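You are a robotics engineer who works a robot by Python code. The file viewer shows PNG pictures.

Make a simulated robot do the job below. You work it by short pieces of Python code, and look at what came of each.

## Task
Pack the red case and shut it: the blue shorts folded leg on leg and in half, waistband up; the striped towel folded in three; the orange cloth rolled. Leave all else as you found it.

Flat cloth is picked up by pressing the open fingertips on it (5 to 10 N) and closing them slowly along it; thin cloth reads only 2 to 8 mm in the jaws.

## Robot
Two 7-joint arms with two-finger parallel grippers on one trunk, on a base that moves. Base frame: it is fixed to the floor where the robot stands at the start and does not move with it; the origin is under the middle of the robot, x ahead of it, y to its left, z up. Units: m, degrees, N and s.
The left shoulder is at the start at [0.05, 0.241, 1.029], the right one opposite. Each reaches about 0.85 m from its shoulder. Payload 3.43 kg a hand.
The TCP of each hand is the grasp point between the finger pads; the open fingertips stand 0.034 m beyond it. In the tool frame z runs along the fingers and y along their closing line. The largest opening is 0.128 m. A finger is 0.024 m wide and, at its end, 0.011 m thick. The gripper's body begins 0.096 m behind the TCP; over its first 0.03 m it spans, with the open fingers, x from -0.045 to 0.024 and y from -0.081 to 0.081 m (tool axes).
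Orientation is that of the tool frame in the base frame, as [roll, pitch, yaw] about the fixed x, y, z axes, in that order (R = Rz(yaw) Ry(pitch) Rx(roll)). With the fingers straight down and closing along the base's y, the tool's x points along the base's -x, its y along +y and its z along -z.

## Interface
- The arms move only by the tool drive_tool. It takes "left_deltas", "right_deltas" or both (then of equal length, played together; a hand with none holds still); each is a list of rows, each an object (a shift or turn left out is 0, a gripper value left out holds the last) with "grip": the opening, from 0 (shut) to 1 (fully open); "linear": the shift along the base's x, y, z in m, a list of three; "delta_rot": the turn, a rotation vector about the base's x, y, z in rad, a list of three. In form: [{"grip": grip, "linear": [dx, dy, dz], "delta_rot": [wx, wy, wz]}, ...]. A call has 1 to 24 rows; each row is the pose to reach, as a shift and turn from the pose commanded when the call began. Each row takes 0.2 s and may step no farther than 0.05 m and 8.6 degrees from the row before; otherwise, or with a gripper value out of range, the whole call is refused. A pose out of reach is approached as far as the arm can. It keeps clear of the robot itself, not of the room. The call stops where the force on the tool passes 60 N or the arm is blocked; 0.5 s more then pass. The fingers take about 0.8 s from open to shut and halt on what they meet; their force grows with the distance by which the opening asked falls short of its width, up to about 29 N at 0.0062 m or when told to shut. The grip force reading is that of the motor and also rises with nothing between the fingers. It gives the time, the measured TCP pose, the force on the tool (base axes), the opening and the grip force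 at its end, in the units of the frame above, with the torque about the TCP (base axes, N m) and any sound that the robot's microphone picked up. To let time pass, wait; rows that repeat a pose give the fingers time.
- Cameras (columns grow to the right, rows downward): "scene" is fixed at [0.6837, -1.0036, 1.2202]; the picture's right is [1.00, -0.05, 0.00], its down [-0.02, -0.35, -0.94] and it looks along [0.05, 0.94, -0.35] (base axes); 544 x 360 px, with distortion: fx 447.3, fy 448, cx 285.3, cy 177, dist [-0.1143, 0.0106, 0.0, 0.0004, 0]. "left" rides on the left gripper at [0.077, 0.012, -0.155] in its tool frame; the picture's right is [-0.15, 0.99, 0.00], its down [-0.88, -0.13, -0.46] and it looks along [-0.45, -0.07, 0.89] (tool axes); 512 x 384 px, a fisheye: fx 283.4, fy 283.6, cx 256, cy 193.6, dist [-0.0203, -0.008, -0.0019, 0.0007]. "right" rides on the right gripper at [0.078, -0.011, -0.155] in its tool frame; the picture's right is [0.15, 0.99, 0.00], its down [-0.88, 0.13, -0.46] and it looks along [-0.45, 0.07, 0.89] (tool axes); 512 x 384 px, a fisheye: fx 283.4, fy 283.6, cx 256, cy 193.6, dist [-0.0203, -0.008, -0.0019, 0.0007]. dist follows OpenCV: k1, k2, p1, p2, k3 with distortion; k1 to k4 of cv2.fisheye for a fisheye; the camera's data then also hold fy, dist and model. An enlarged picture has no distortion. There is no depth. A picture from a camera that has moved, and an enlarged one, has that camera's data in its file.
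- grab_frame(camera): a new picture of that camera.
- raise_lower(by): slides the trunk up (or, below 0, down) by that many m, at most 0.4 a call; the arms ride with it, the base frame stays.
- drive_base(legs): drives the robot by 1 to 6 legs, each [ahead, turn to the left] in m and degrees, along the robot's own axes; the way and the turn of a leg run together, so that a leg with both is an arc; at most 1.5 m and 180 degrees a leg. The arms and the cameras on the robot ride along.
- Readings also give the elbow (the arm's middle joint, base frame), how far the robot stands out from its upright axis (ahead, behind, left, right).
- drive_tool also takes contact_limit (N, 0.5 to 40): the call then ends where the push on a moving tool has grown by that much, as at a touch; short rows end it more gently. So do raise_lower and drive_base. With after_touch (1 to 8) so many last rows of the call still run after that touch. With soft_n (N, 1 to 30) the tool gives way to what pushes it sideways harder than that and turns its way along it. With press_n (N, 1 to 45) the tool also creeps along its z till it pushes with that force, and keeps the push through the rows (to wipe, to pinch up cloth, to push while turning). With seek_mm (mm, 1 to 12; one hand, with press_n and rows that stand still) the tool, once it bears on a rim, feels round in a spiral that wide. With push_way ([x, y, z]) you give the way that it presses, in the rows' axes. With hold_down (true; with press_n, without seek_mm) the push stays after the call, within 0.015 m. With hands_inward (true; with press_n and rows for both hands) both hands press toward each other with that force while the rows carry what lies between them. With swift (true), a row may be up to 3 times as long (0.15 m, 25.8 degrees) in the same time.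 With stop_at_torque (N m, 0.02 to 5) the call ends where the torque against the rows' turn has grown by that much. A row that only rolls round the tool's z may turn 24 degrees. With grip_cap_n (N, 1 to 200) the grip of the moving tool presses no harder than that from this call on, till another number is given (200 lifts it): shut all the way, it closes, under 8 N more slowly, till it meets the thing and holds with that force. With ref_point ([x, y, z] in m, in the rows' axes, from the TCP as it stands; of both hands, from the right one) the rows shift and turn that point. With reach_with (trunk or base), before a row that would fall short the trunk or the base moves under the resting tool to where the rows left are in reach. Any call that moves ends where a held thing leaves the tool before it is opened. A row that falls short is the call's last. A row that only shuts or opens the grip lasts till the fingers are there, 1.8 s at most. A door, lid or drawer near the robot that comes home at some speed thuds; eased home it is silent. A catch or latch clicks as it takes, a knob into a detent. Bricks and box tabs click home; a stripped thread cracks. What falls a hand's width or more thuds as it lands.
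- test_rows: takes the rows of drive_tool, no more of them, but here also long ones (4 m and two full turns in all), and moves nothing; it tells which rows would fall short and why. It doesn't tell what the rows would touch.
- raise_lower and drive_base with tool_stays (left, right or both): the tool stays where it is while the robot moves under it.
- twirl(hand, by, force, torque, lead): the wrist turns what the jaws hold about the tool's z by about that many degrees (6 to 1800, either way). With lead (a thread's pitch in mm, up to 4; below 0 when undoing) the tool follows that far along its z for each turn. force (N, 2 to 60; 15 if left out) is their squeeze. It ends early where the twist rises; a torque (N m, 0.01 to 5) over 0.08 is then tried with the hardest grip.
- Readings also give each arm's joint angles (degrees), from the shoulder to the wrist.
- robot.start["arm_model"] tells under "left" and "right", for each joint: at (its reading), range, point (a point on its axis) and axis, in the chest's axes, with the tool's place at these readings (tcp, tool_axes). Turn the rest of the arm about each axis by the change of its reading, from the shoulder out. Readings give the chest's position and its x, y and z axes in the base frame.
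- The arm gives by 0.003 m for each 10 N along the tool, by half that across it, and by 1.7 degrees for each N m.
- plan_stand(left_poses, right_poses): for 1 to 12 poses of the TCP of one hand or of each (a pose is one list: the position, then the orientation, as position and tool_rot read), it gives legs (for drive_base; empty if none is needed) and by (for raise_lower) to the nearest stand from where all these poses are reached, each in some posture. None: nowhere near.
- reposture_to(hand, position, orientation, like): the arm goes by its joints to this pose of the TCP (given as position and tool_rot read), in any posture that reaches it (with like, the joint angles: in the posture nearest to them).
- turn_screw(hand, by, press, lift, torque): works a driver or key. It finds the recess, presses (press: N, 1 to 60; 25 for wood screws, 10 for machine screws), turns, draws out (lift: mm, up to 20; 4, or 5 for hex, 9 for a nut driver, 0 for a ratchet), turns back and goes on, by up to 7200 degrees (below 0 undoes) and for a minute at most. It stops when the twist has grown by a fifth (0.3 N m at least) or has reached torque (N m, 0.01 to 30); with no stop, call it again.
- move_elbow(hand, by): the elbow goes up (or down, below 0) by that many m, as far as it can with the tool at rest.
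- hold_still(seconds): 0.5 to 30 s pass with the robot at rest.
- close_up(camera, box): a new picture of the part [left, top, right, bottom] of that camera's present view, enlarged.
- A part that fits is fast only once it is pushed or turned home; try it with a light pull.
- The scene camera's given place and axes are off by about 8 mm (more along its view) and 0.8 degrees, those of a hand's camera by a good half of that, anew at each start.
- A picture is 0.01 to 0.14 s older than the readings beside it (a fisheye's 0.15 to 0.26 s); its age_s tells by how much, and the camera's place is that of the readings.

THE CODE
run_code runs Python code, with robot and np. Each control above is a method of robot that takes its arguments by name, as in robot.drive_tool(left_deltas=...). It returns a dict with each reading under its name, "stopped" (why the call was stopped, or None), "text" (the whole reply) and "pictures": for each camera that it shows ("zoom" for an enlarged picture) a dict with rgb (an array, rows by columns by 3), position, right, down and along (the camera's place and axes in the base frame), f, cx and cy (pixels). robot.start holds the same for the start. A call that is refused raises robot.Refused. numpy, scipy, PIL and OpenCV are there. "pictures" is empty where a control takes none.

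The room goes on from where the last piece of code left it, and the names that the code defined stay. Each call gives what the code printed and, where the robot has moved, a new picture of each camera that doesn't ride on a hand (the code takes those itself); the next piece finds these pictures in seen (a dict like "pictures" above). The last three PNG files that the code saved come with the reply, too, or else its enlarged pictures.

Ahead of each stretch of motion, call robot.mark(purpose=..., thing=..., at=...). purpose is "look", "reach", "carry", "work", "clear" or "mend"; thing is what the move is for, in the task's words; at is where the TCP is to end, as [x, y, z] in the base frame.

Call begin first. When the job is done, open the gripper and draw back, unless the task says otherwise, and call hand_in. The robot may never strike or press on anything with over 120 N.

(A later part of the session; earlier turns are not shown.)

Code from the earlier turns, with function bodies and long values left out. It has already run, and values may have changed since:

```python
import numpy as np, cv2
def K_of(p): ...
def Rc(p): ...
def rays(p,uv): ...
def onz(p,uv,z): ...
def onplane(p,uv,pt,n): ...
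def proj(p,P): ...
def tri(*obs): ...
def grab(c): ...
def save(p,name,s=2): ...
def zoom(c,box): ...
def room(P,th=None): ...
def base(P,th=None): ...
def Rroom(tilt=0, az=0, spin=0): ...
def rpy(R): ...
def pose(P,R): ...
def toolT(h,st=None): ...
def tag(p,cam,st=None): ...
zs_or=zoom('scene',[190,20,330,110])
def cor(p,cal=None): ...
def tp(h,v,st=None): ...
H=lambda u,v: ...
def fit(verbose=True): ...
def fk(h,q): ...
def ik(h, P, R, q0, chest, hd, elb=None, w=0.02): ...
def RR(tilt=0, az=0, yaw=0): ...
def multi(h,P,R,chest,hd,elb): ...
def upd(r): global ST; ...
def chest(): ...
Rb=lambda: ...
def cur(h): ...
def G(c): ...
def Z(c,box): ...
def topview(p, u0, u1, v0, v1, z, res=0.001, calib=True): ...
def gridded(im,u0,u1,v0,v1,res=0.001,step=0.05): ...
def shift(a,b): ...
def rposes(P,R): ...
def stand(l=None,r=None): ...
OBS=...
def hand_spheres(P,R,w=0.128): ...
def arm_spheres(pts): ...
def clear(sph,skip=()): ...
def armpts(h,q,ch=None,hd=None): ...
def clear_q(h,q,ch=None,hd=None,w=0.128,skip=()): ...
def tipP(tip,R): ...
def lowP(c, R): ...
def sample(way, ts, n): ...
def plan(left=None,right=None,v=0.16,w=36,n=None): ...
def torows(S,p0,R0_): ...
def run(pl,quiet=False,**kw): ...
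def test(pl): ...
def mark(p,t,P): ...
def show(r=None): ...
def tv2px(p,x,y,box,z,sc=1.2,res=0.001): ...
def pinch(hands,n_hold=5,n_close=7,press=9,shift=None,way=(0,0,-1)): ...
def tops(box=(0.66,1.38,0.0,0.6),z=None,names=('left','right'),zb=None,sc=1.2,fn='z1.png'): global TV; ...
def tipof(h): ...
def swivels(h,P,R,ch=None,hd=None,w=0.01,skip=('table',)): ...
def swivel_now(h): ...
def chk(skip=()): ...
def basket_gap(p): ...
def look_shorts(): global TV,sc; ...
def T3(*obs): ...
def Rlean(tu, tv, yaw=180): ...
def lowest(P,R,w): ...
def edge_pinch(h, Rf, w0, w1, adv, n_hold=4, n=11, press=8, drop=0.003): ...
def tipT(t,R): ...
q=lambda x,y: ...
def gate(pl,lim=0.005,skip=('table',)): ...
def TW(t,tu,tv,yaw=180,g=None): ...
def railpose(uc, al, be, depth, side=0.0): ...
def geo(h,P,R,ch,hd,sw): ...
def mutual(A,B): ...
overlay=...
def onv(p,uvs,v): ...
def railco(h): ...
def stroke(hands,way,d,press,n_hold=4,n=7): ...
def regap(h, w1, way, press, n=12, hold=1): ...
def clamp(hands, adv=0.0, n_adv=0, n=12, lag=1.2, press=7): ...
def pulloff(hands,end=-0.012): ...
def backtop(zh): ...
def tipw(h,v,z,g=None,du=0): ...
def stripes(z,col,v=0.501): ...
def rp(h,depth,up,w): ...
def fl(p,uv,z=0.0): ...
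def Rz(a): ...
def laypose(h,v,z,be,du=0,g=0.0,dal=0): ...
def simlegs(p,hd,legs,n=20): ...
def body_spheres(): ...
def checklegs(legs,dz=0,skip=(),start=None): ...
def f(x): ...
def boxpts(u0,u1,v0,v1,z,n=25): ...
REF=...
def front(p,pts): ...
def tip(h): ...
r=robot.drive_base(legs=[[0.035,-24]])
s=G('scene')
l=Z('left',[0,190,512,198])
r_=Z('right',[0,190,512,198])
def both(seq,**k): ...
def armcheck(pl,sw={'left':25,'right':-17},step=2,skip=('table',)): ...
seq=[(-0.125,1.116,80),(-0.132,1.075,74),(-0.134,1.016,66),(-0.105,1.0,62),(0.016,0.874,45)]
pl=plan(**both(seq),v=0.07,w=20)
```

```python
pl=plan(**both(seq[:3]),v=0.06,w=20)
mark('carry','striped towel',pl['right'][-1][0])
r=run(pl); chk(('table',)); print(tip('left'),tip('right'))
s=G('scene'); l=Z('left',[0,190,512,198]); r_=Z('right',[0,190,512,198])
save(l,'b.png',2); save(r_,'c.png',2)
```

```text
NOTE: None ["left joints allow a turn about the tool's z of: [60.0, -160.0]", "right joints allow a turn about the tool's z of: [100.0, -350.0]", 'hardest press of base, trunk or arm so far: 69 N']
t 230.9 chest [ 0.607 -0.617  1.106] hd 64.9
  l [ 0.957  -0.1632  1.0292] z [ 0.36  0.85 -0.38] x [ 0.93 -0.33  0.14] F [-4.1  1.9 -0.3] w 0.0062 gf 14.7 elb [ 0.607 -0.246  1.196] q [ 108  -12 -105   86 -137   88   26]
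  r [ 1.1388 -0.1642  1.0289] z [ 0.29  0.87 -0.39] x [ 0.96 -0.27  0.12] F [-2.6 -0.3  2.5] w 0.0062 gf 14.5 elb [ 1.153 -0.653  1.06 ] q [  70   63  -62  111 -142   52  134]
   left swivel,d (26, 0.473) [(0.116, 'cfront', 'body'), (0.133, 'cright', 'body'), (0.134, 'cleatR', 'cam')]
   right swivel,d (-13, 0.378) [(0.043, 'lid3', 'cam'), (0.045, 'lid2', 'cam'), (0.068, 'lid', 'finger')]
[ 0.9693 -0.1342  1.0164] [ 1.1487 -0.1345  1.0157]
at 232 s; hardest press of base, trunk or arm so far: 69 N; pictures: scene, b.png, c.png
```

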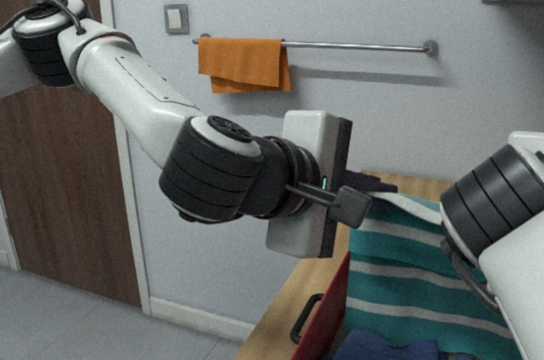

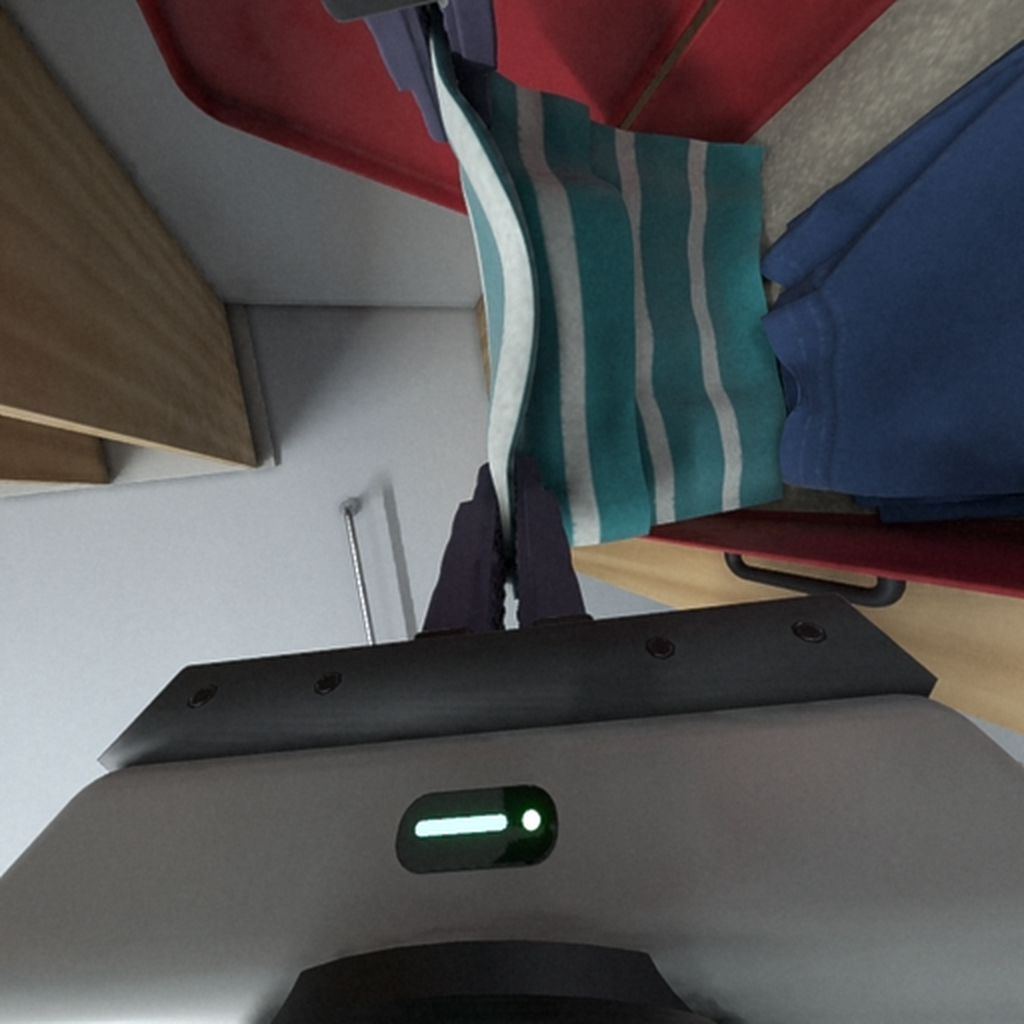

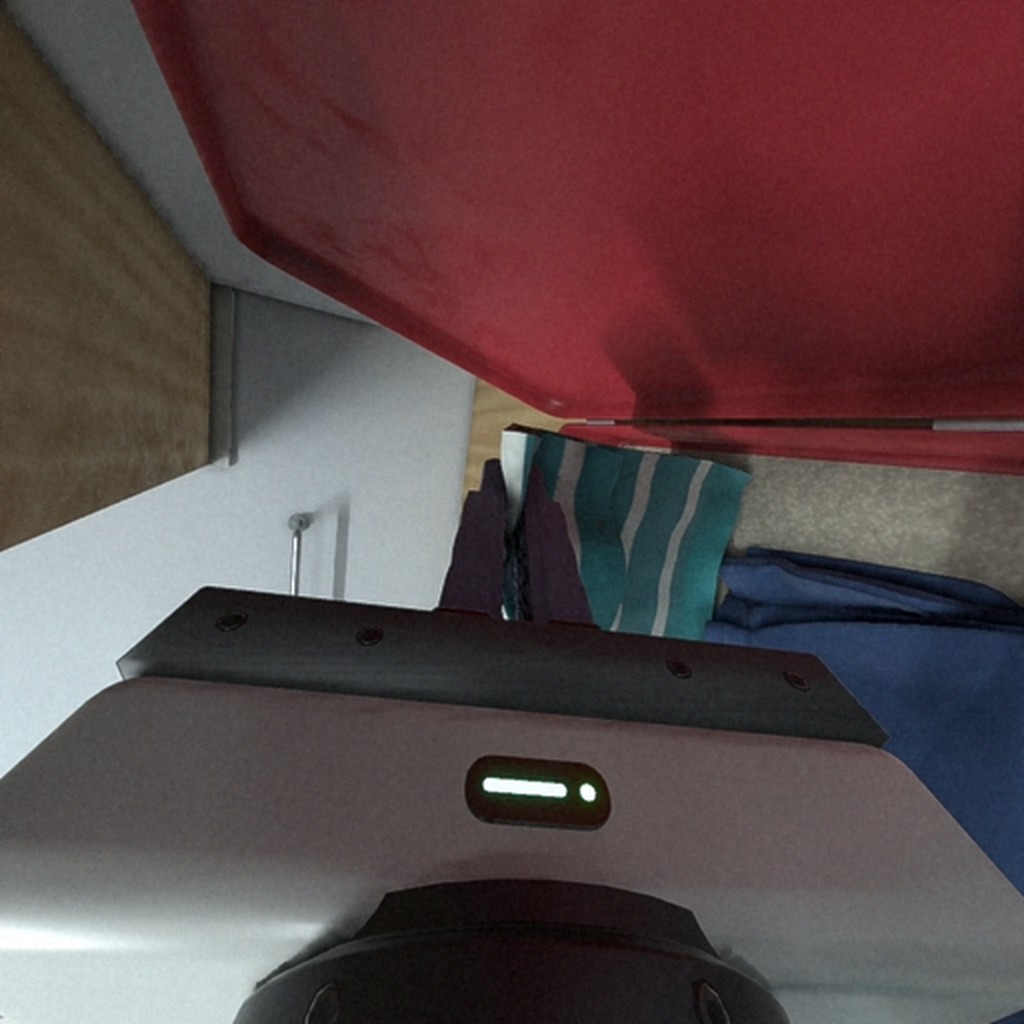

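```python
def FZ(p,uv,z,s=2): return room(onz(cor(p),np.array(uv,float)/s,z)).round(4)
print(FZ(l,[[782,498],[763,147],[760,280]],0.786),FZ(r_,[[751,473]],0.786))
pl=plan(**both([(-0.108,1.0,62),(0.016,0.874,45)]),v=0.07,w=20); test(pl); armcheck(pl)
if gate(pl,0.012):
    mark('work','striped towel',pl['right'][-1][0])
    r=run(pl); chk(('table',)); print(tip('left'),tip('right'))
    s=G('scene'); l=Z('left',[0,190,512,198]); r_=Z('right',[0,190,512,198])
    save(l,'b.png',2); save(r_,'c.png',2)
```

```text
[[ 0.9221 -0.1146  0.786 ]
 [ 1.1706 -0.1208  0.786 ]
 [ 1.0864 -0.1111  0.786 ]] [[ 1.1698 -0.118   0.786 ]]
15 rows: every row is in reach
   left {'cfront': (0.026, 'body', 14), 'cleft': (0.022, 'finger', 14)}
   right {'lid2': (0.021, 'cam', 10), 'lid': (0.037, 'finger', 7), 'cback': (0.029, 'finger', 13), 'cleft': (0.022, 'finger', 14)}
   left d 0.476 0.557 q2min -14.0 q6max 83.0 {}
   right d 0.386 0.556 q2min 22.0 q6max 53.0 {}
NOTE: None ["left joints allow a turn about the tool's z of: [180.0, -190.0]", "right joints allow a turn about the tool's z of: [80.0, -290.0]", 'hardest press of base, trunk or arm so far: 69 N']
t 236.1 chest [ 0.607 -0.617  1.106] hd 64.9
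  l [ 0.9563 -0.0069  0.8956] z [ 0.36  0.66 -0.66] x [ 0.93 -0.25  0.25] F [-3.1  1.6  0.2] w 0.0062 gf 14.6 elb [ 0.58  -0.209  1.108] q [  91   -4 -104   56 -128   58    5]
  r [ 1.1385 -0.0064  0.8967] z [ 0.3   0.68 -0.67] x [ 0.95 -0.21  0.21] F [-2.1  1.   2.4] w 0.0062 gf 14.3 elb [ 1.069 -0.466  1.044] q [  76   25  -72   56 -133   52  109]
   left swivel,d (14, 0.557) [(0.02, 'cleft', 'finger'), (0.026, 'cfront', 'body'), (0.185, 'cright', 'body')]
   right swivel,d (-17, 0.557) [(0.019, 'cleft', 'finger'), (0.023, 'lid2', 'cam'), (0.03, 'cback', 'finger')]
[0.9684 0.0155 0.8731] [1.1487 0.0166 0.8738]
at 236 s; hardest press of base, trunk or arm so far: 69 N; pictures: scene, b.png, c.png
```

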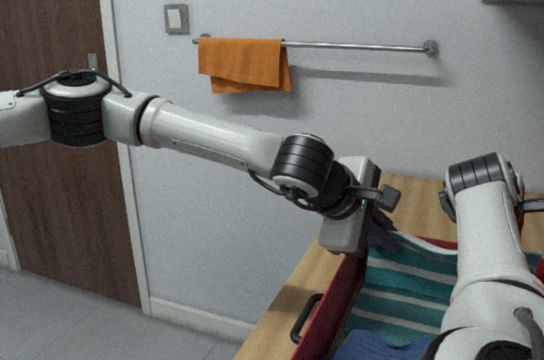

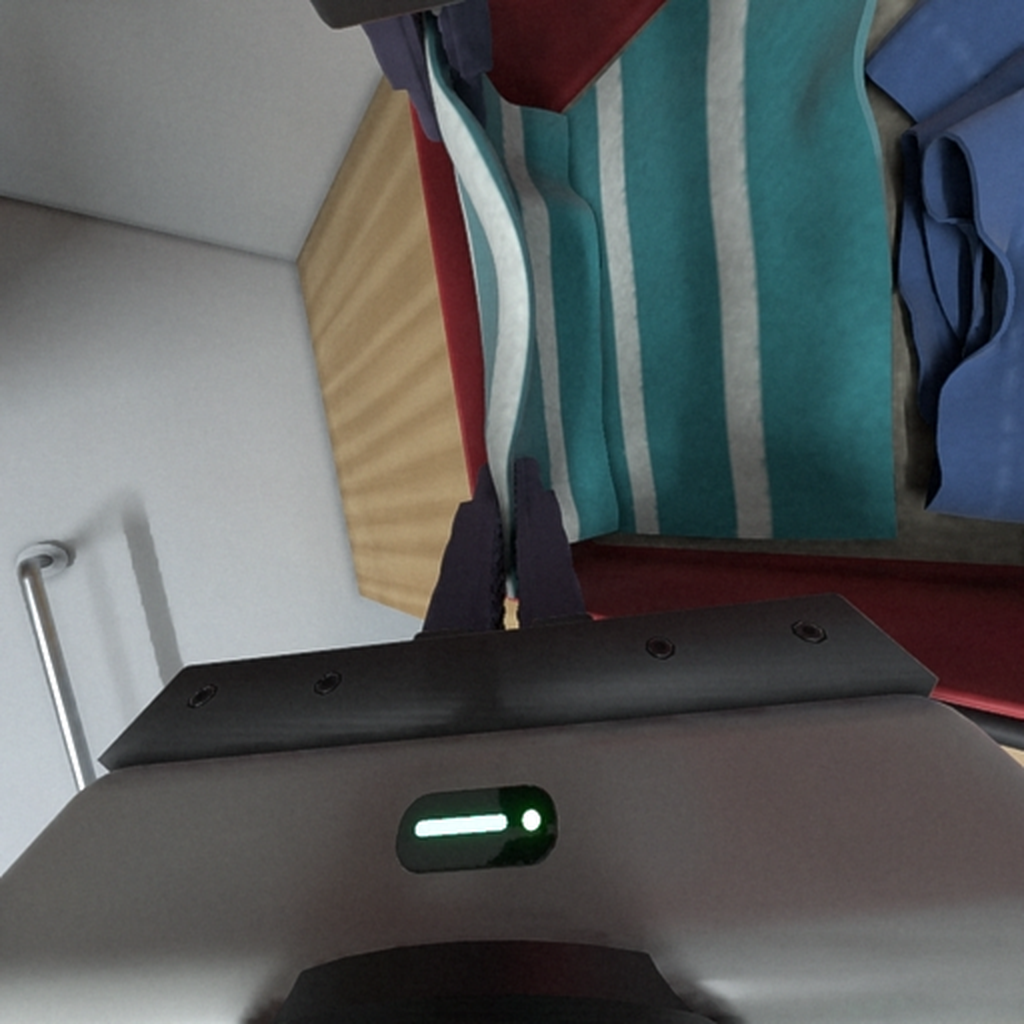

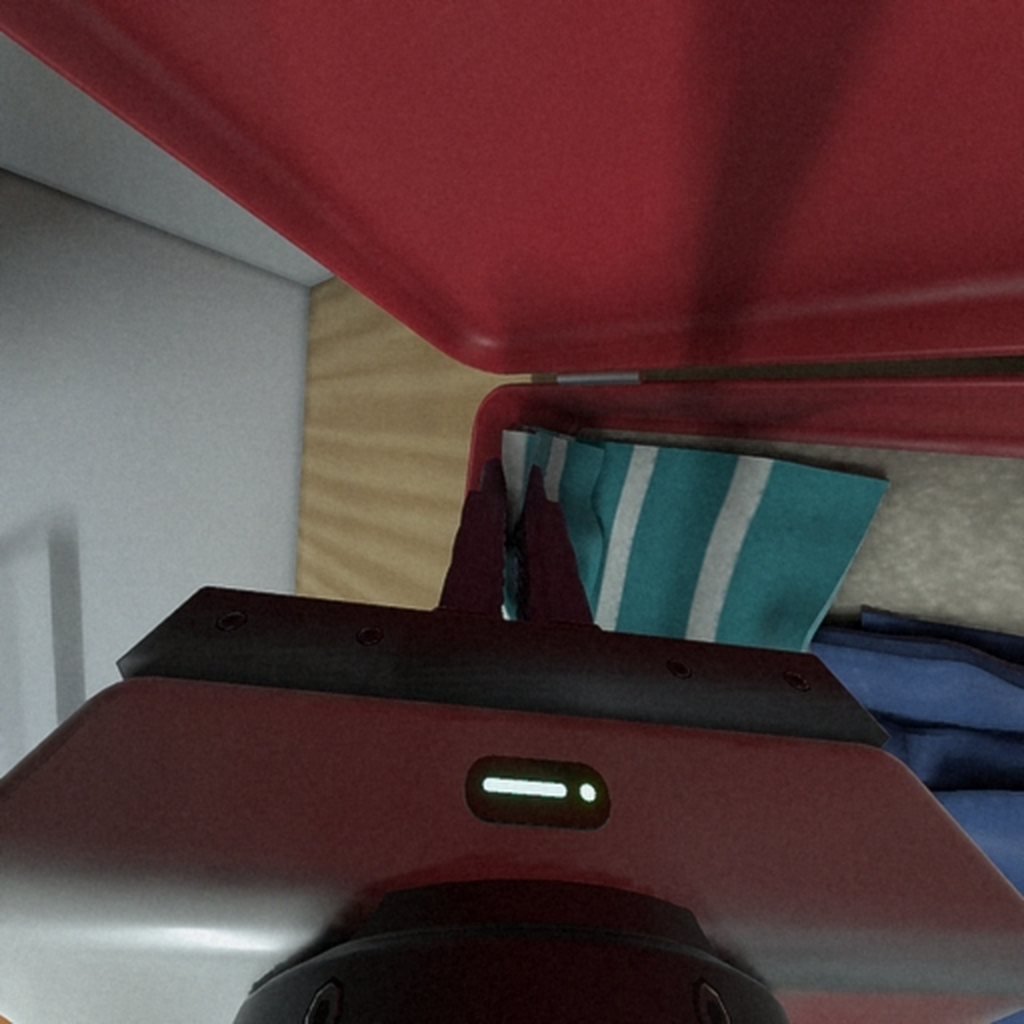

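```python
print(FZ(l,[[895,537],[893,300],[860,60]],0.786),FZ(r_,[[888,481]],0.786))
pl=plan(**both([(0.004,0.863,41),(-0.022,0.838,32),(-0.046,0.81,23)]),v=0.05,w=15); test(pl); armcheck(pl)
if gate(pl,0.008):
    mark('work','striped towel',pl['right'][-1][0])
    r=run(pl); chk(('table',)); print(tip('left'),tip('right'))
    s=G('scene'); l=Z('left',[0,190,512,198]); r_=Z('right',[0,190,512,198])
    save(l,'b.png',2); save(r_,'c.png',2); save(Z('scene',[300,200,544,360]),'a.png',2)
```

```text
[[ 0.9231 -0.1202  0.786 ]
 [ 1.0157 -0.1228  0.786 ]
 [ 1.1031 -0.1171  0.786 ]] [[ 1.1725 -0.1276  0.786 ]]
8 rows: every row is in reach
   left {'cfront': (0.014, 'body', 7), 'cleft': (0.027, 'finger', 0), 'table': (0.026, 'finger', 7)}
   right {'lid2': (0.021, 'cam', 1), 'cleft': (0.027, 'finger', 0), 'cback': (0.028, 'finger', 0), 'lid': (0.038, 'finger', 2), 'table': (0.026, 'finger', 7)}
   left d 0.557 0.568 q2min -10.0 q6max 51.0 {}
   right d 0.557 0.575 q2min 17.0 q6max 67.0 {}
NOTE: None ["left joints allow a turn about the tool's z of: [160.0, -200.0]", "right joints allow a turn about the tool's z of: [80.0, -270.0]", 'hardest press of base, trunk or arm so far: 69 N']
t 238.3 chest [ 0.607 -0.617  1.106] hd 64.9
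  l [ 0.9567 -0.0582  0.8397] z [ 0.36  0.36 -0.86] x [ 0.93 -0.14  0.33] F [-2.7  1.6  1.7] w 0.0062 gf 14.1 elb [ 0.581 -0.21   1.08 ] q [  86   -5  -96   51 -110   59   -7]
  r [ 1.1388 -0.0593  0.84  ] z [ 0.28  0.37 -0.88] x [ 0.96 -0.11  0.26] F [-3.2  1.5  2.8] w 0.0062 gf 14.3 elb [ 1.051 -0.447  1.05 ] q [  78   20  -74   47 -124   69   96]
   left swivel,d (3, 0.568) [(0.015, 'cfront', 'body'), (0.078, 'cleft', 'finger'), (0.166, 'cright', 'body')]
   right swivel,d (-15, 0.576) [(0.02, 'lid2', 'cam'), (0.029, 'cback', 'finger'), (0.038, 'lid', 'cam')]
[ 0.9689 -0.046   0.8104] [ 1.1485 -0.0466  0.81  ]
at 239 s; hardest press of base, trunk or arm so far: 69 N; pictures: scene, b.png, c.png, a.png
```

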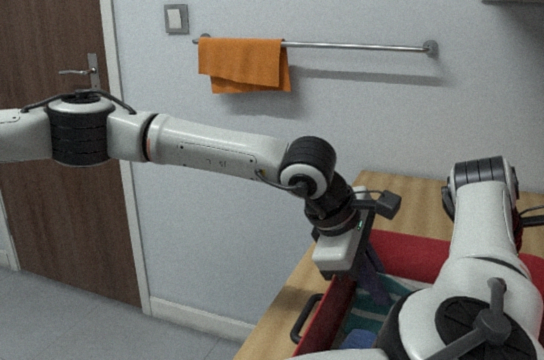

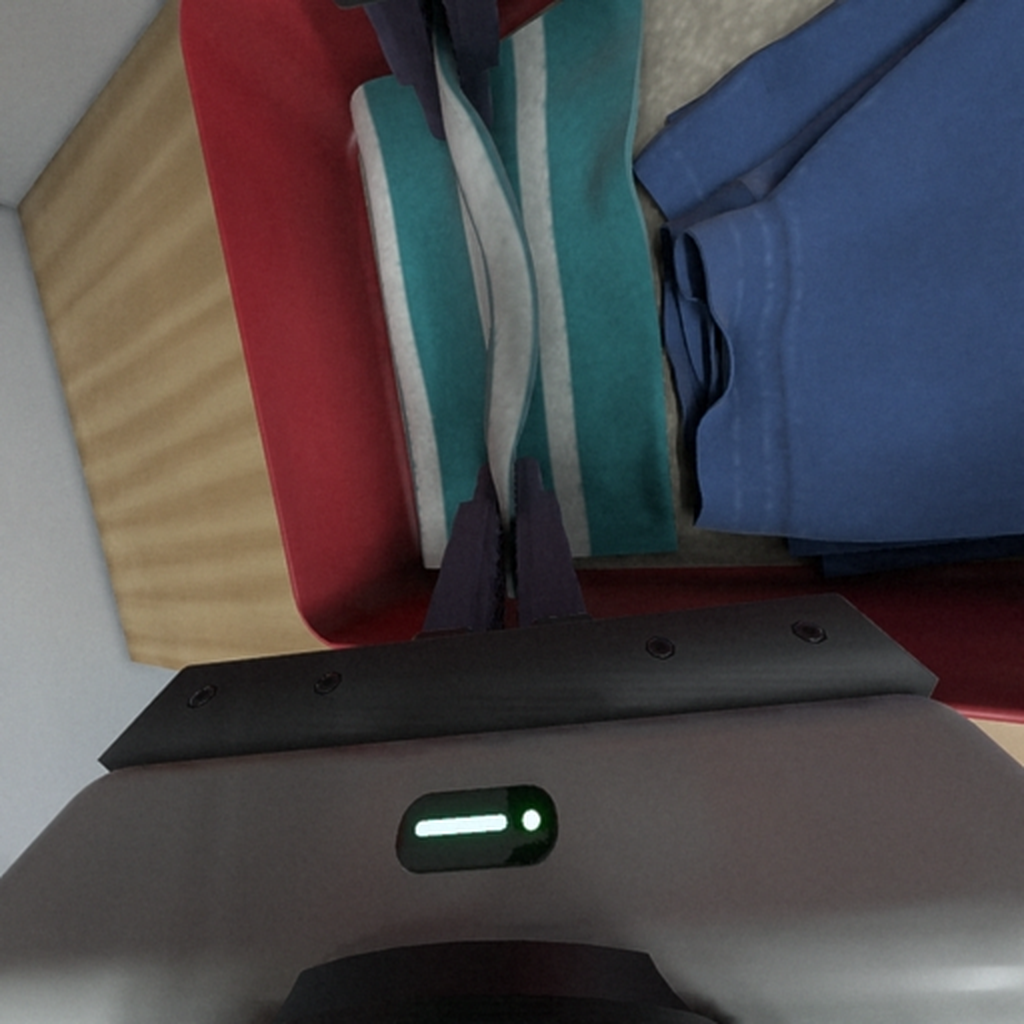

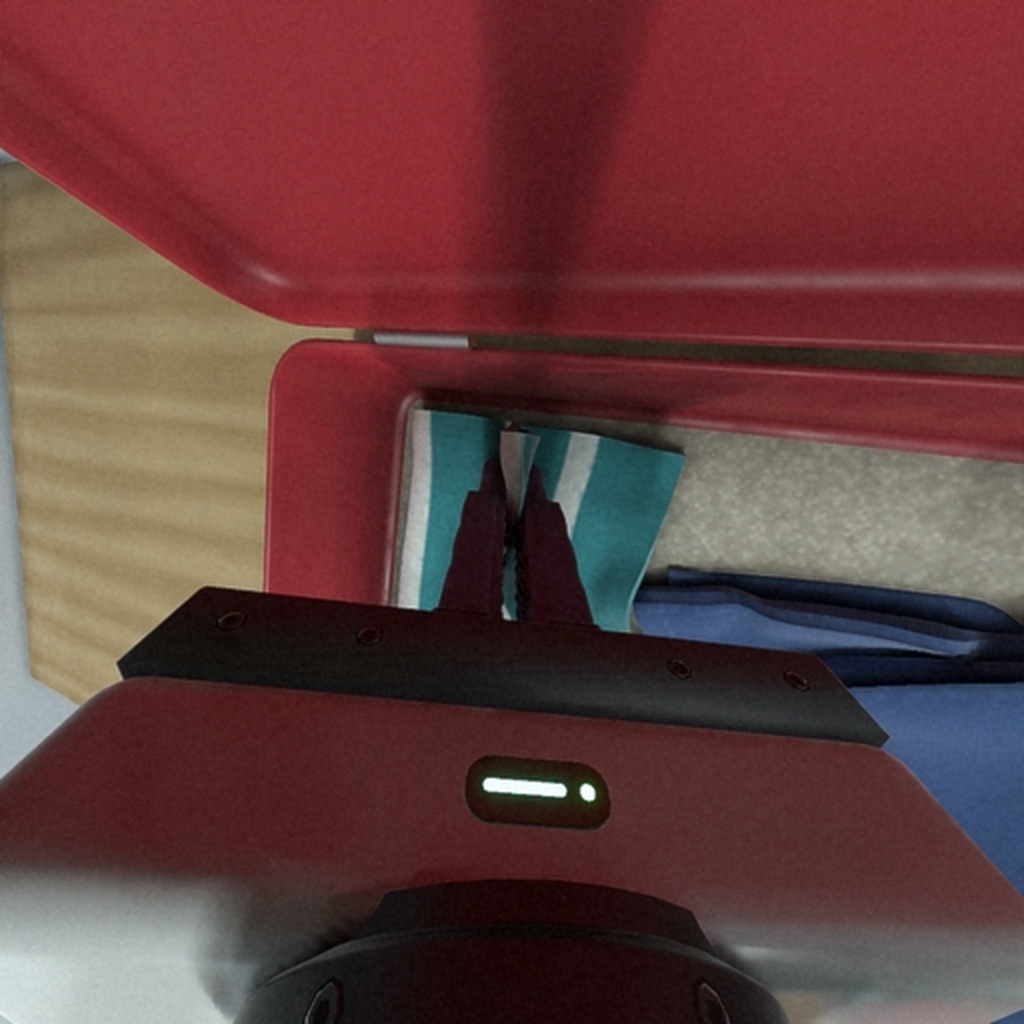

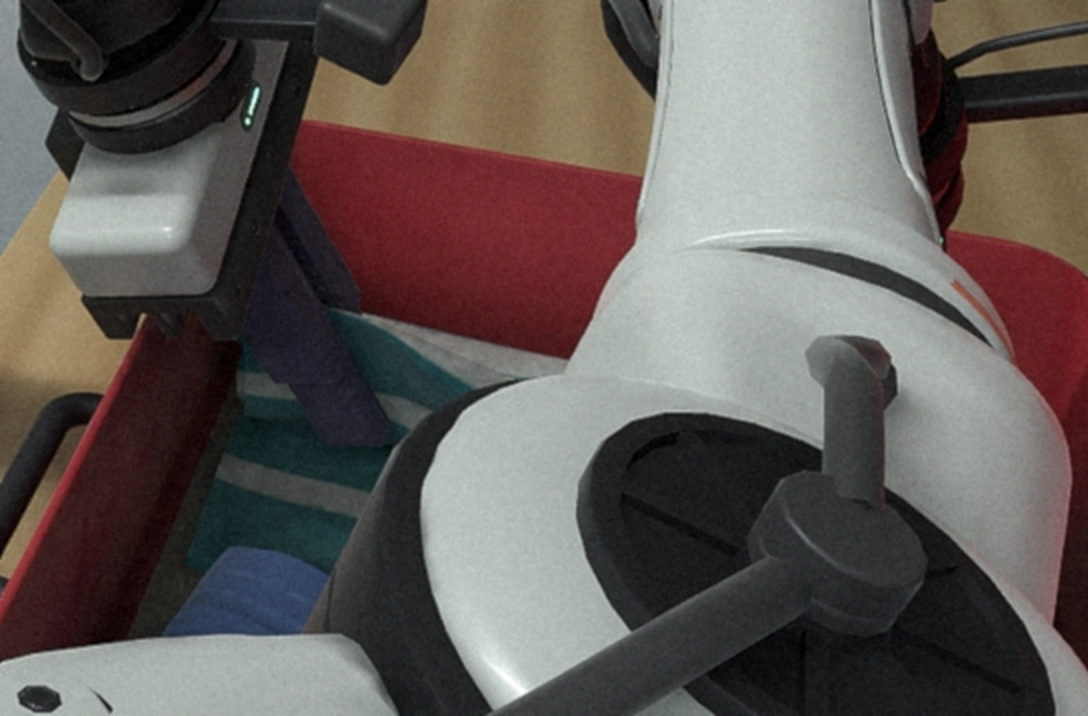

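```python
print('fold',FZ(l,[[424,567],[401,400],[375,250],[352,100]],0.79),FZ(r_,[[414,408],[400,600]],0.79))
print('stripe near edge',FZ(l,[[447,540],[425,400],[400,250],[368,100]],0.797),FZ(r_,[[431,410],[422,590]],0.797))
print('hem',FZ(l,[[677,551],[660,330],[640,20]],0.786),FZ(r_,[[686,453]],0.786))
print('bottom stripe',FZ(l,[[592,555],[568,555]],0.786))
zz=Z('left',[150,0,400,300]); save(zz,'b.png',2)
```

```text
fold [[0.9192 0.0355 0.79  ]
 [1.0286 0.0303 0.79  ]
 [1.119  0.03   0.79  ]
 [1.2016 0.0276 0.79  ]] [[1.18   0.0326 0.79  ]
 [1.0514 0.0303 0.79  ]]
stripe near edge [[0.9378 0.0078 0.797 ]
 [1.0229 0.0065 0.797 ]
 [1.1073 0.0063 0.797 ]
 [1.1878 0.0108 0.797 ]] [[1.1796 0.0158 0.797 ]
 [1.0665 0.0097 0.797 ]]
hem [[ 0.9227 -0.1215  0.786 ]
 [ 1.0282 -0.1243  0.786 ]
 [ 1.1544 -0.1292  0.786 ]] [[ 1.1739 -0.1283  0.786 ]]
bottom stripe [[ 0.9223 -0.0785  0.786 ]
 [ 0.9227 -0.0649  0.786 ]]
at 239 s; hardest press of base, trunk or arm so far: 69 N; pictures: b.png
```

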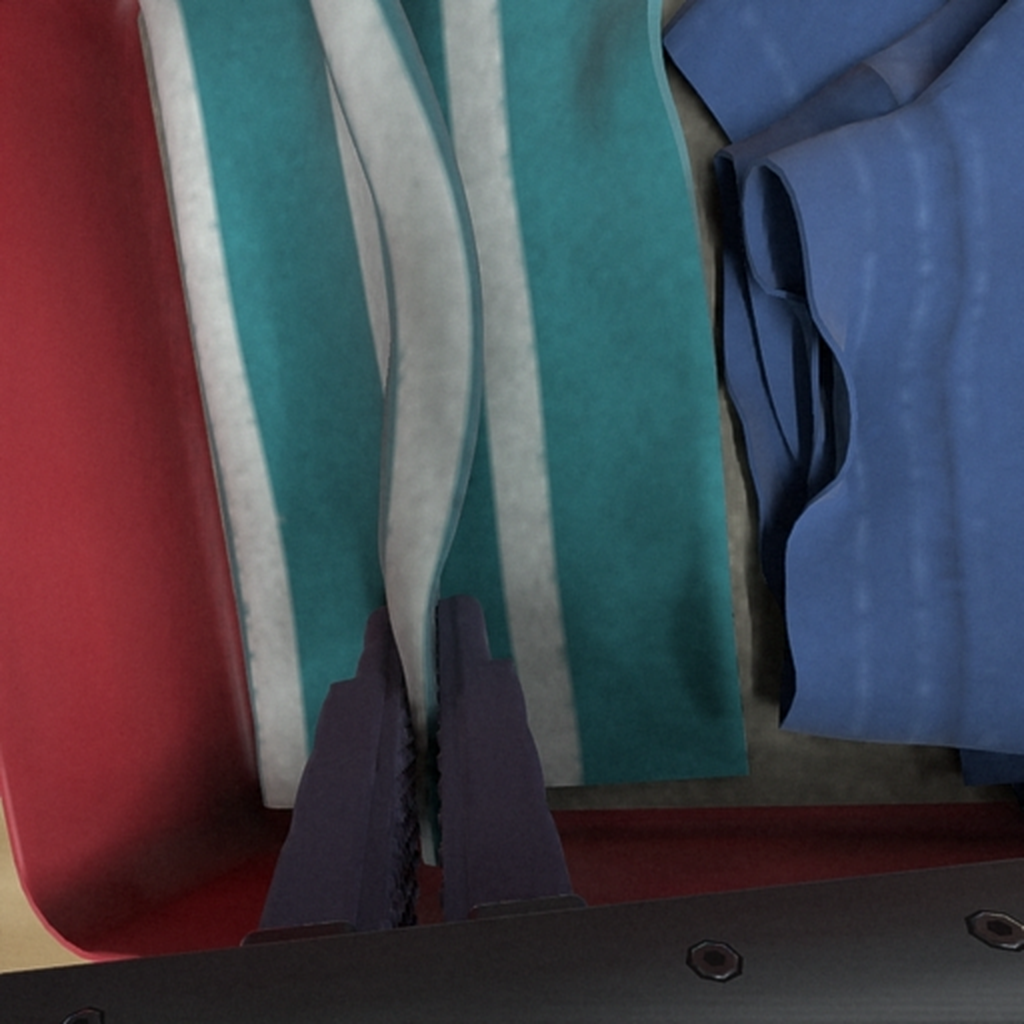

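```python
def both2(seq): return {h:[laypose(h,v,z,be,g=w/0.128) for v,z,be,w in seq] for h in('left','right')}
pl=plan(**both2([(-0.052,0.809,23,0.008),(-0.069,0.812,23,0.034),(-0.10,0.832,24,0.04),(-0.125,0.87,25,0.04),(-0.12,0.93,27,0.04)]),v=0.05,w=15); test(pl); armcheck(pl)
if gate(pl,0.008):
    mark('clear','striped towel',pl['right'][-1][0])
    r=run(pl); chk(('table',)); print(tip('left'),tip('right'))
    s=G('scene'); l=Z('left',[0,190,512,198]); r_=Z('right',[0,190,512,198])
    save(l,'b.png',2); save(r_,'c.png',2); save(Z('scene',[300,200,544,360]),'a.png',2)
```

```text
17 rows: every row is in reach
   left {'cfront': (0.013, 'body', 0), 'table': (0.021, 'finger', 2)}
   right {'lid2': (0.021, 'cam', 0), 'table': (0.022, 'finger', 1), 'cback': (0.029, 'finger', 0), 'lid': (0.037, 'finger', 8)}
   left d 0.518 0.564 q2min -10.0 q6max 63.0 {}
   right d 0.491 0.57 q2min 18.0 q6max 81.0 {'cleatR': (0.046, 'fore', 16)}
NOTE: None ["left joints allow a turn about the tool's z of: [180.0, -190.0]", "right joints allow a turn about the tool's z of: [70.0, -280.0]", 'hardest press of base, trunk or arm so far: 69 N']
t 243.0 chest [ 0.607 -0.617  1.107] hd 64.9
  l [ 0.9557 -0.1336  0.9581] z [ 0.36  0.43 -0.83] x [ 0.93 -0.16  0.32] F [-4.4  1.  -0.9] w 0.0398 gf 0.1 elb [ 0.572 -0.207  1.151] q [  98   -3  -93   71 -111   73    9]
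  r [ 1.1383 -0.134   0.9594] z [ 0.29  0.43 -0.85] x [ 0.96 -0.13  0.26] F [-1.8  1.1  2.2] w 0.0398 gf 0.0 elb [ 1.117 -0.523  1.089] q [  84   39  -71   79 -120   83  106]
   left swivel,d (7, 0.519) [(0.064, 'cfront', 'finger'), (0.144, 'cleatR', 'cam'), (0.149, 'shelf', 'cam')]
   right swivel,d (-15, 0.495) [(0.038, 'lid', 'finger'), (0.044, 'cleatR', 'fore'), (0.044, 'lid3', 'cam')]
[ 0.9679 -0.119   0.9299] [ 1.1482 -0.1194  0.9303]
at 243 s; hardest press of base, trunk or arm so far: 69 N; pictures: scene, b.png, c.png, a.png
```

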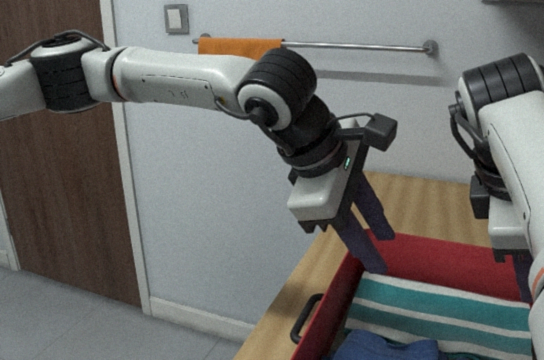

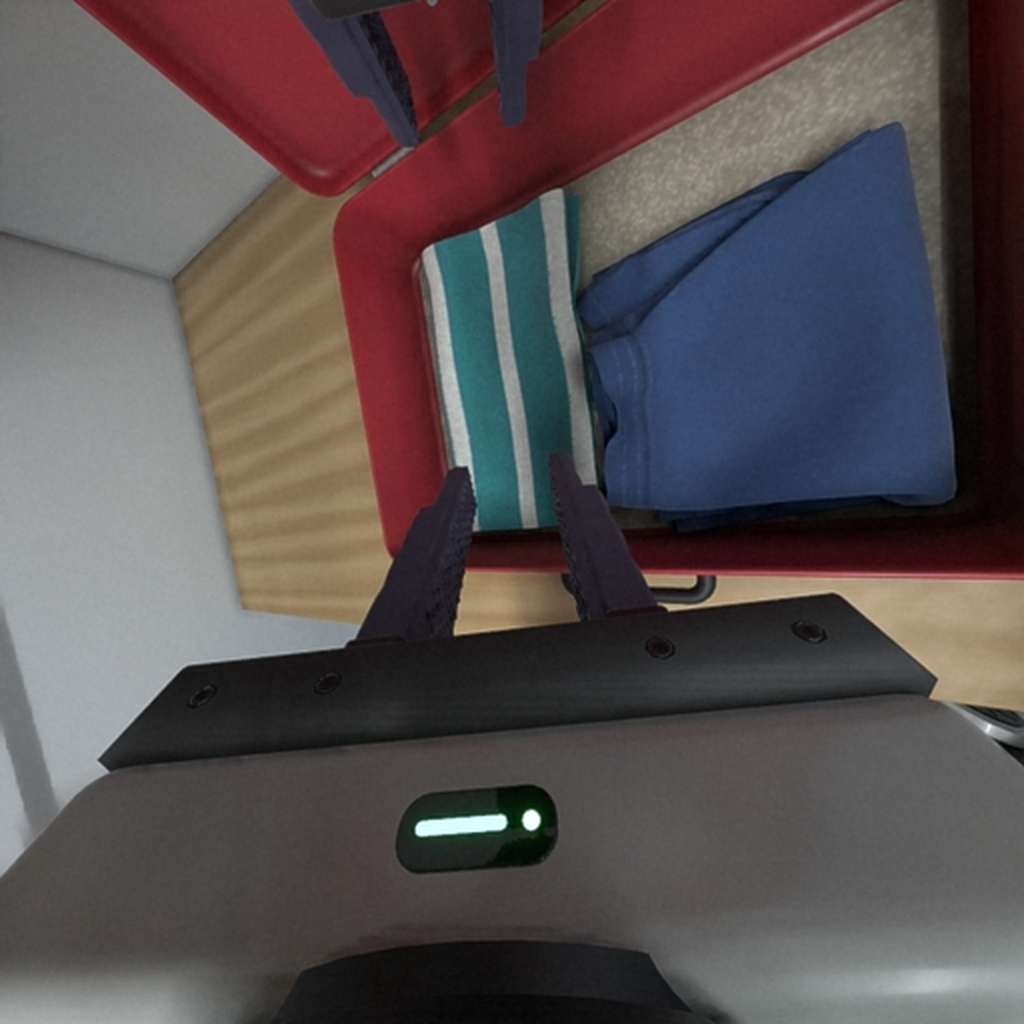

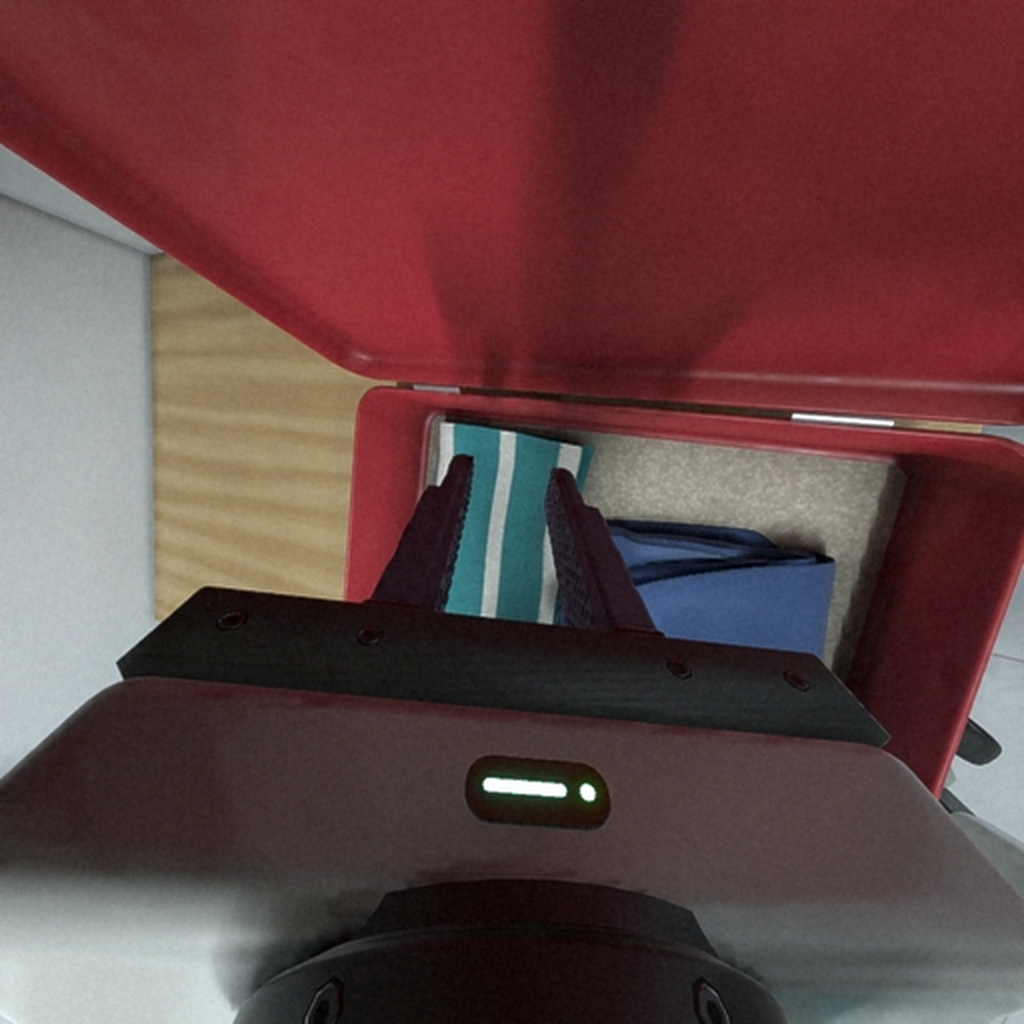

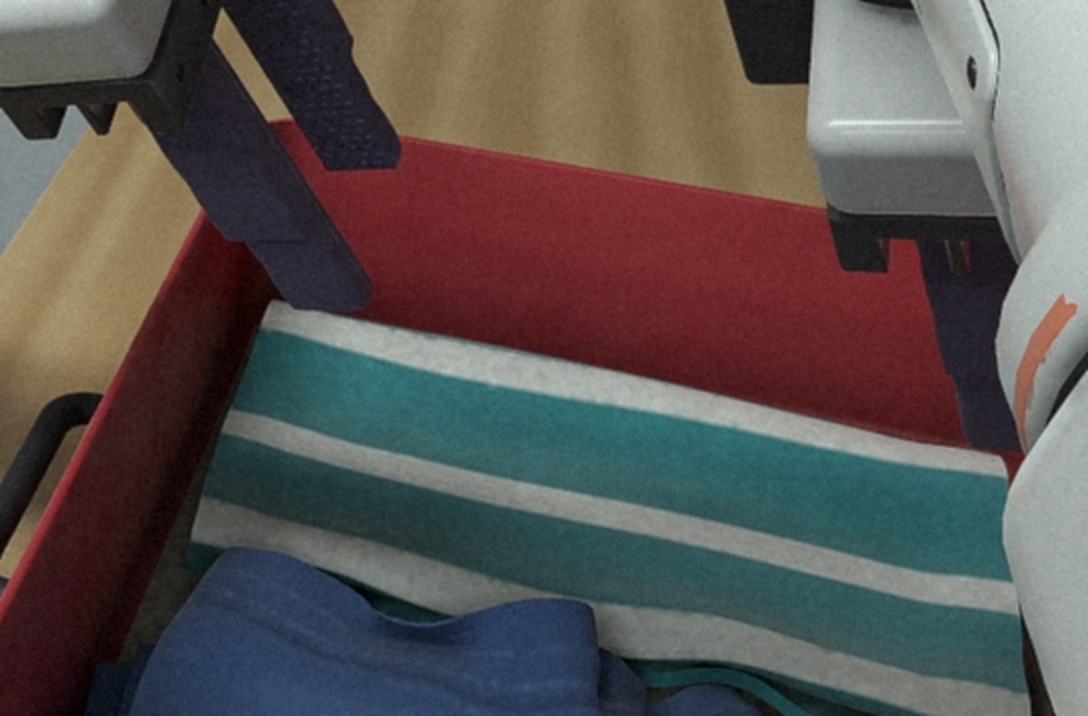

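```python
lc=Z('left',[120,0,512,230]); caseL=lc; caseR=r_; caseLw=l
im=gridded(topview(l,0.88,1.22,-0.37,0.07,0.795,res=0.0005),0.88,1.22,-0.37,0.07,res=0.0005)
save(im,'a.png',1); save(lc,'b.png',2); save(G('right'),'c.png',2)
```

```text
at 243 s; hardest press of base, trunk or arm so far: 69 N; pictures: a.png, b.png, c.png
```

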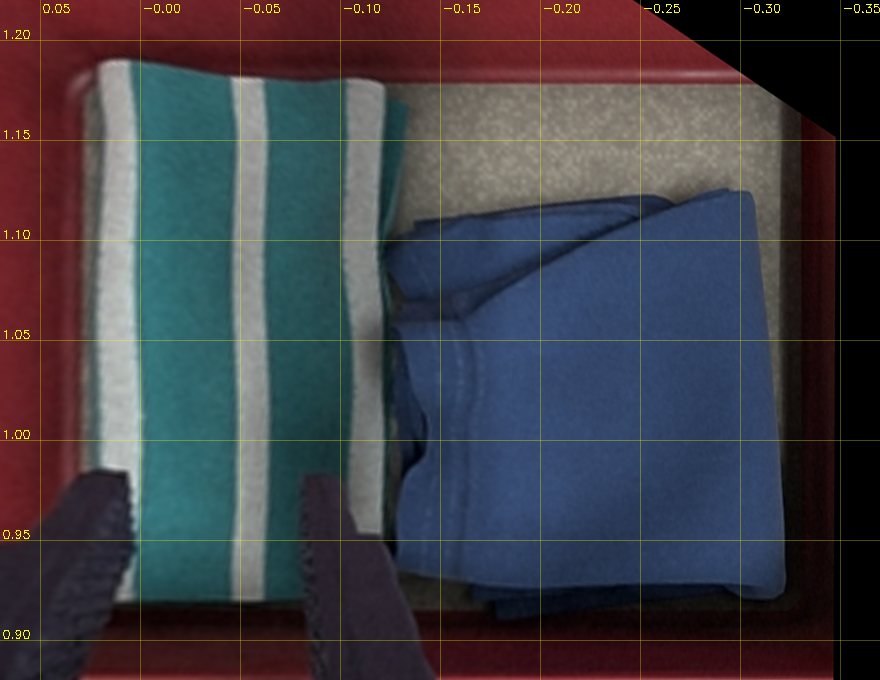

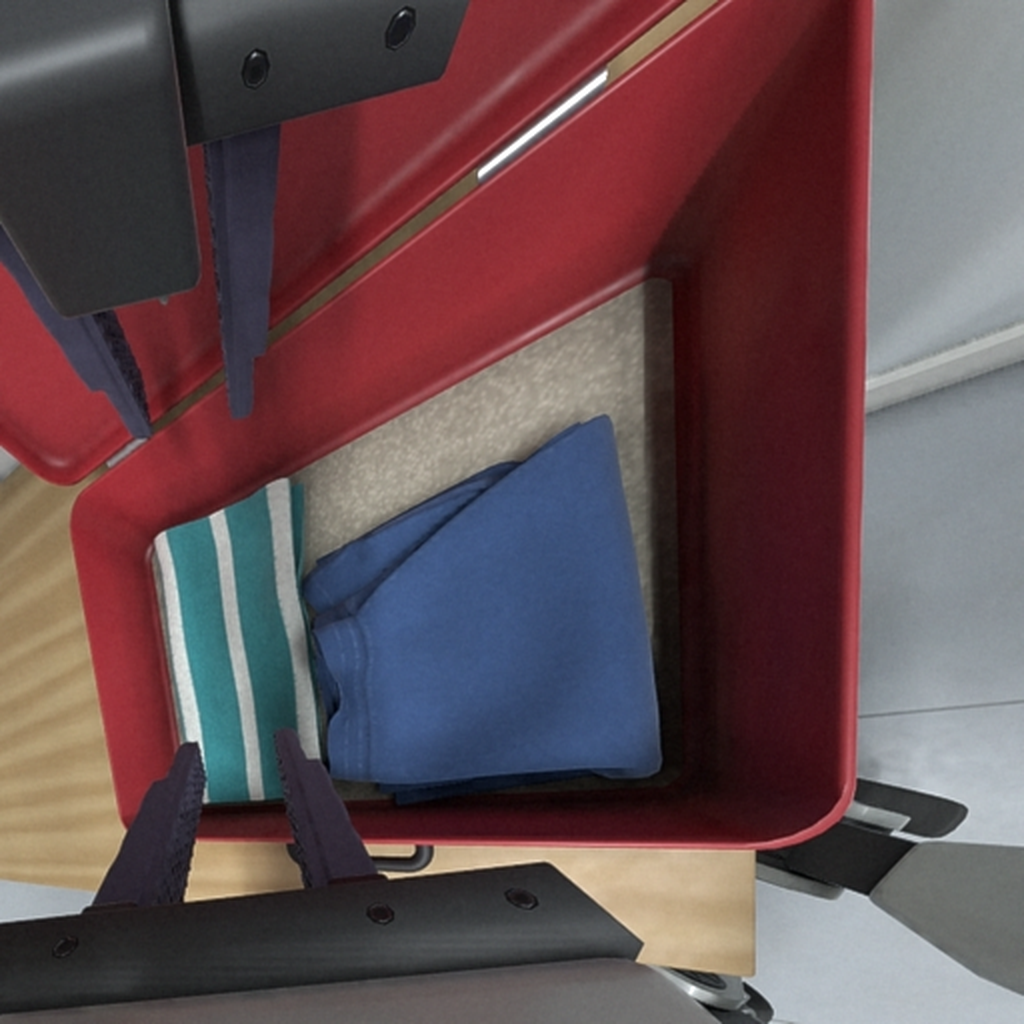

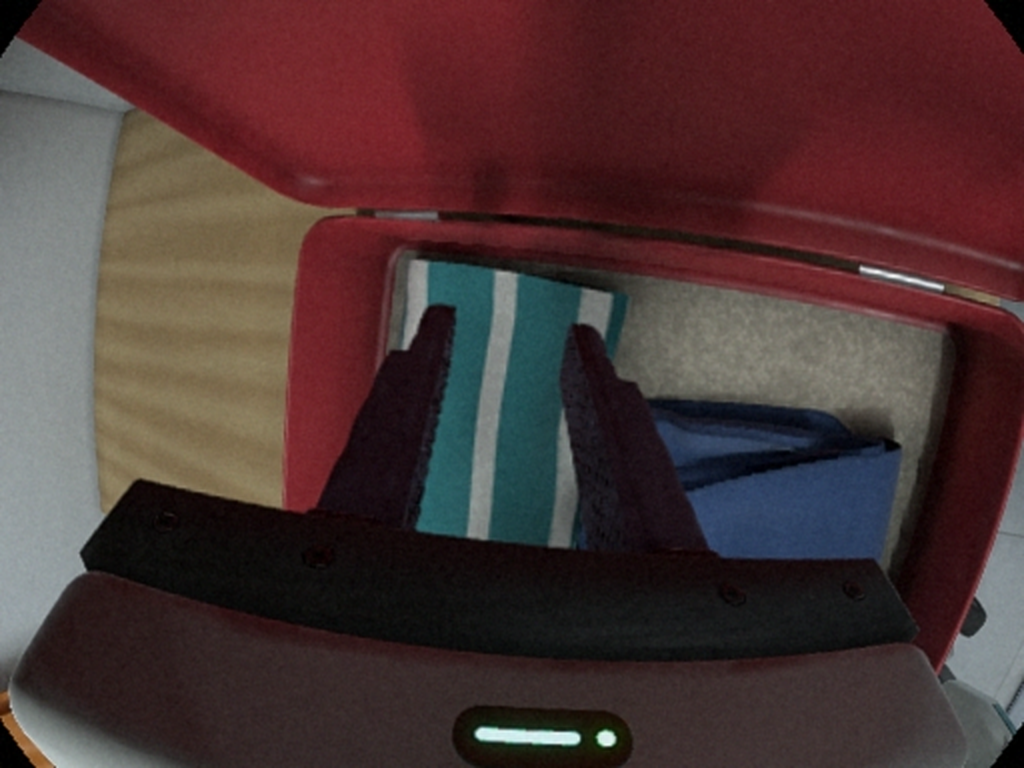

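```python
save(zs_or,'a.png',2)
try:
    save(seen['scene'],'c.png',2)
except Exception as e: print(e)
zo=Z('scene',[185,25,305,105]); save(zo,'b.png',2)
```

```text
at 243 s; hardest press of base, trunk or arm so far: 69 N; pictures: a.png, c.png, b.png
```

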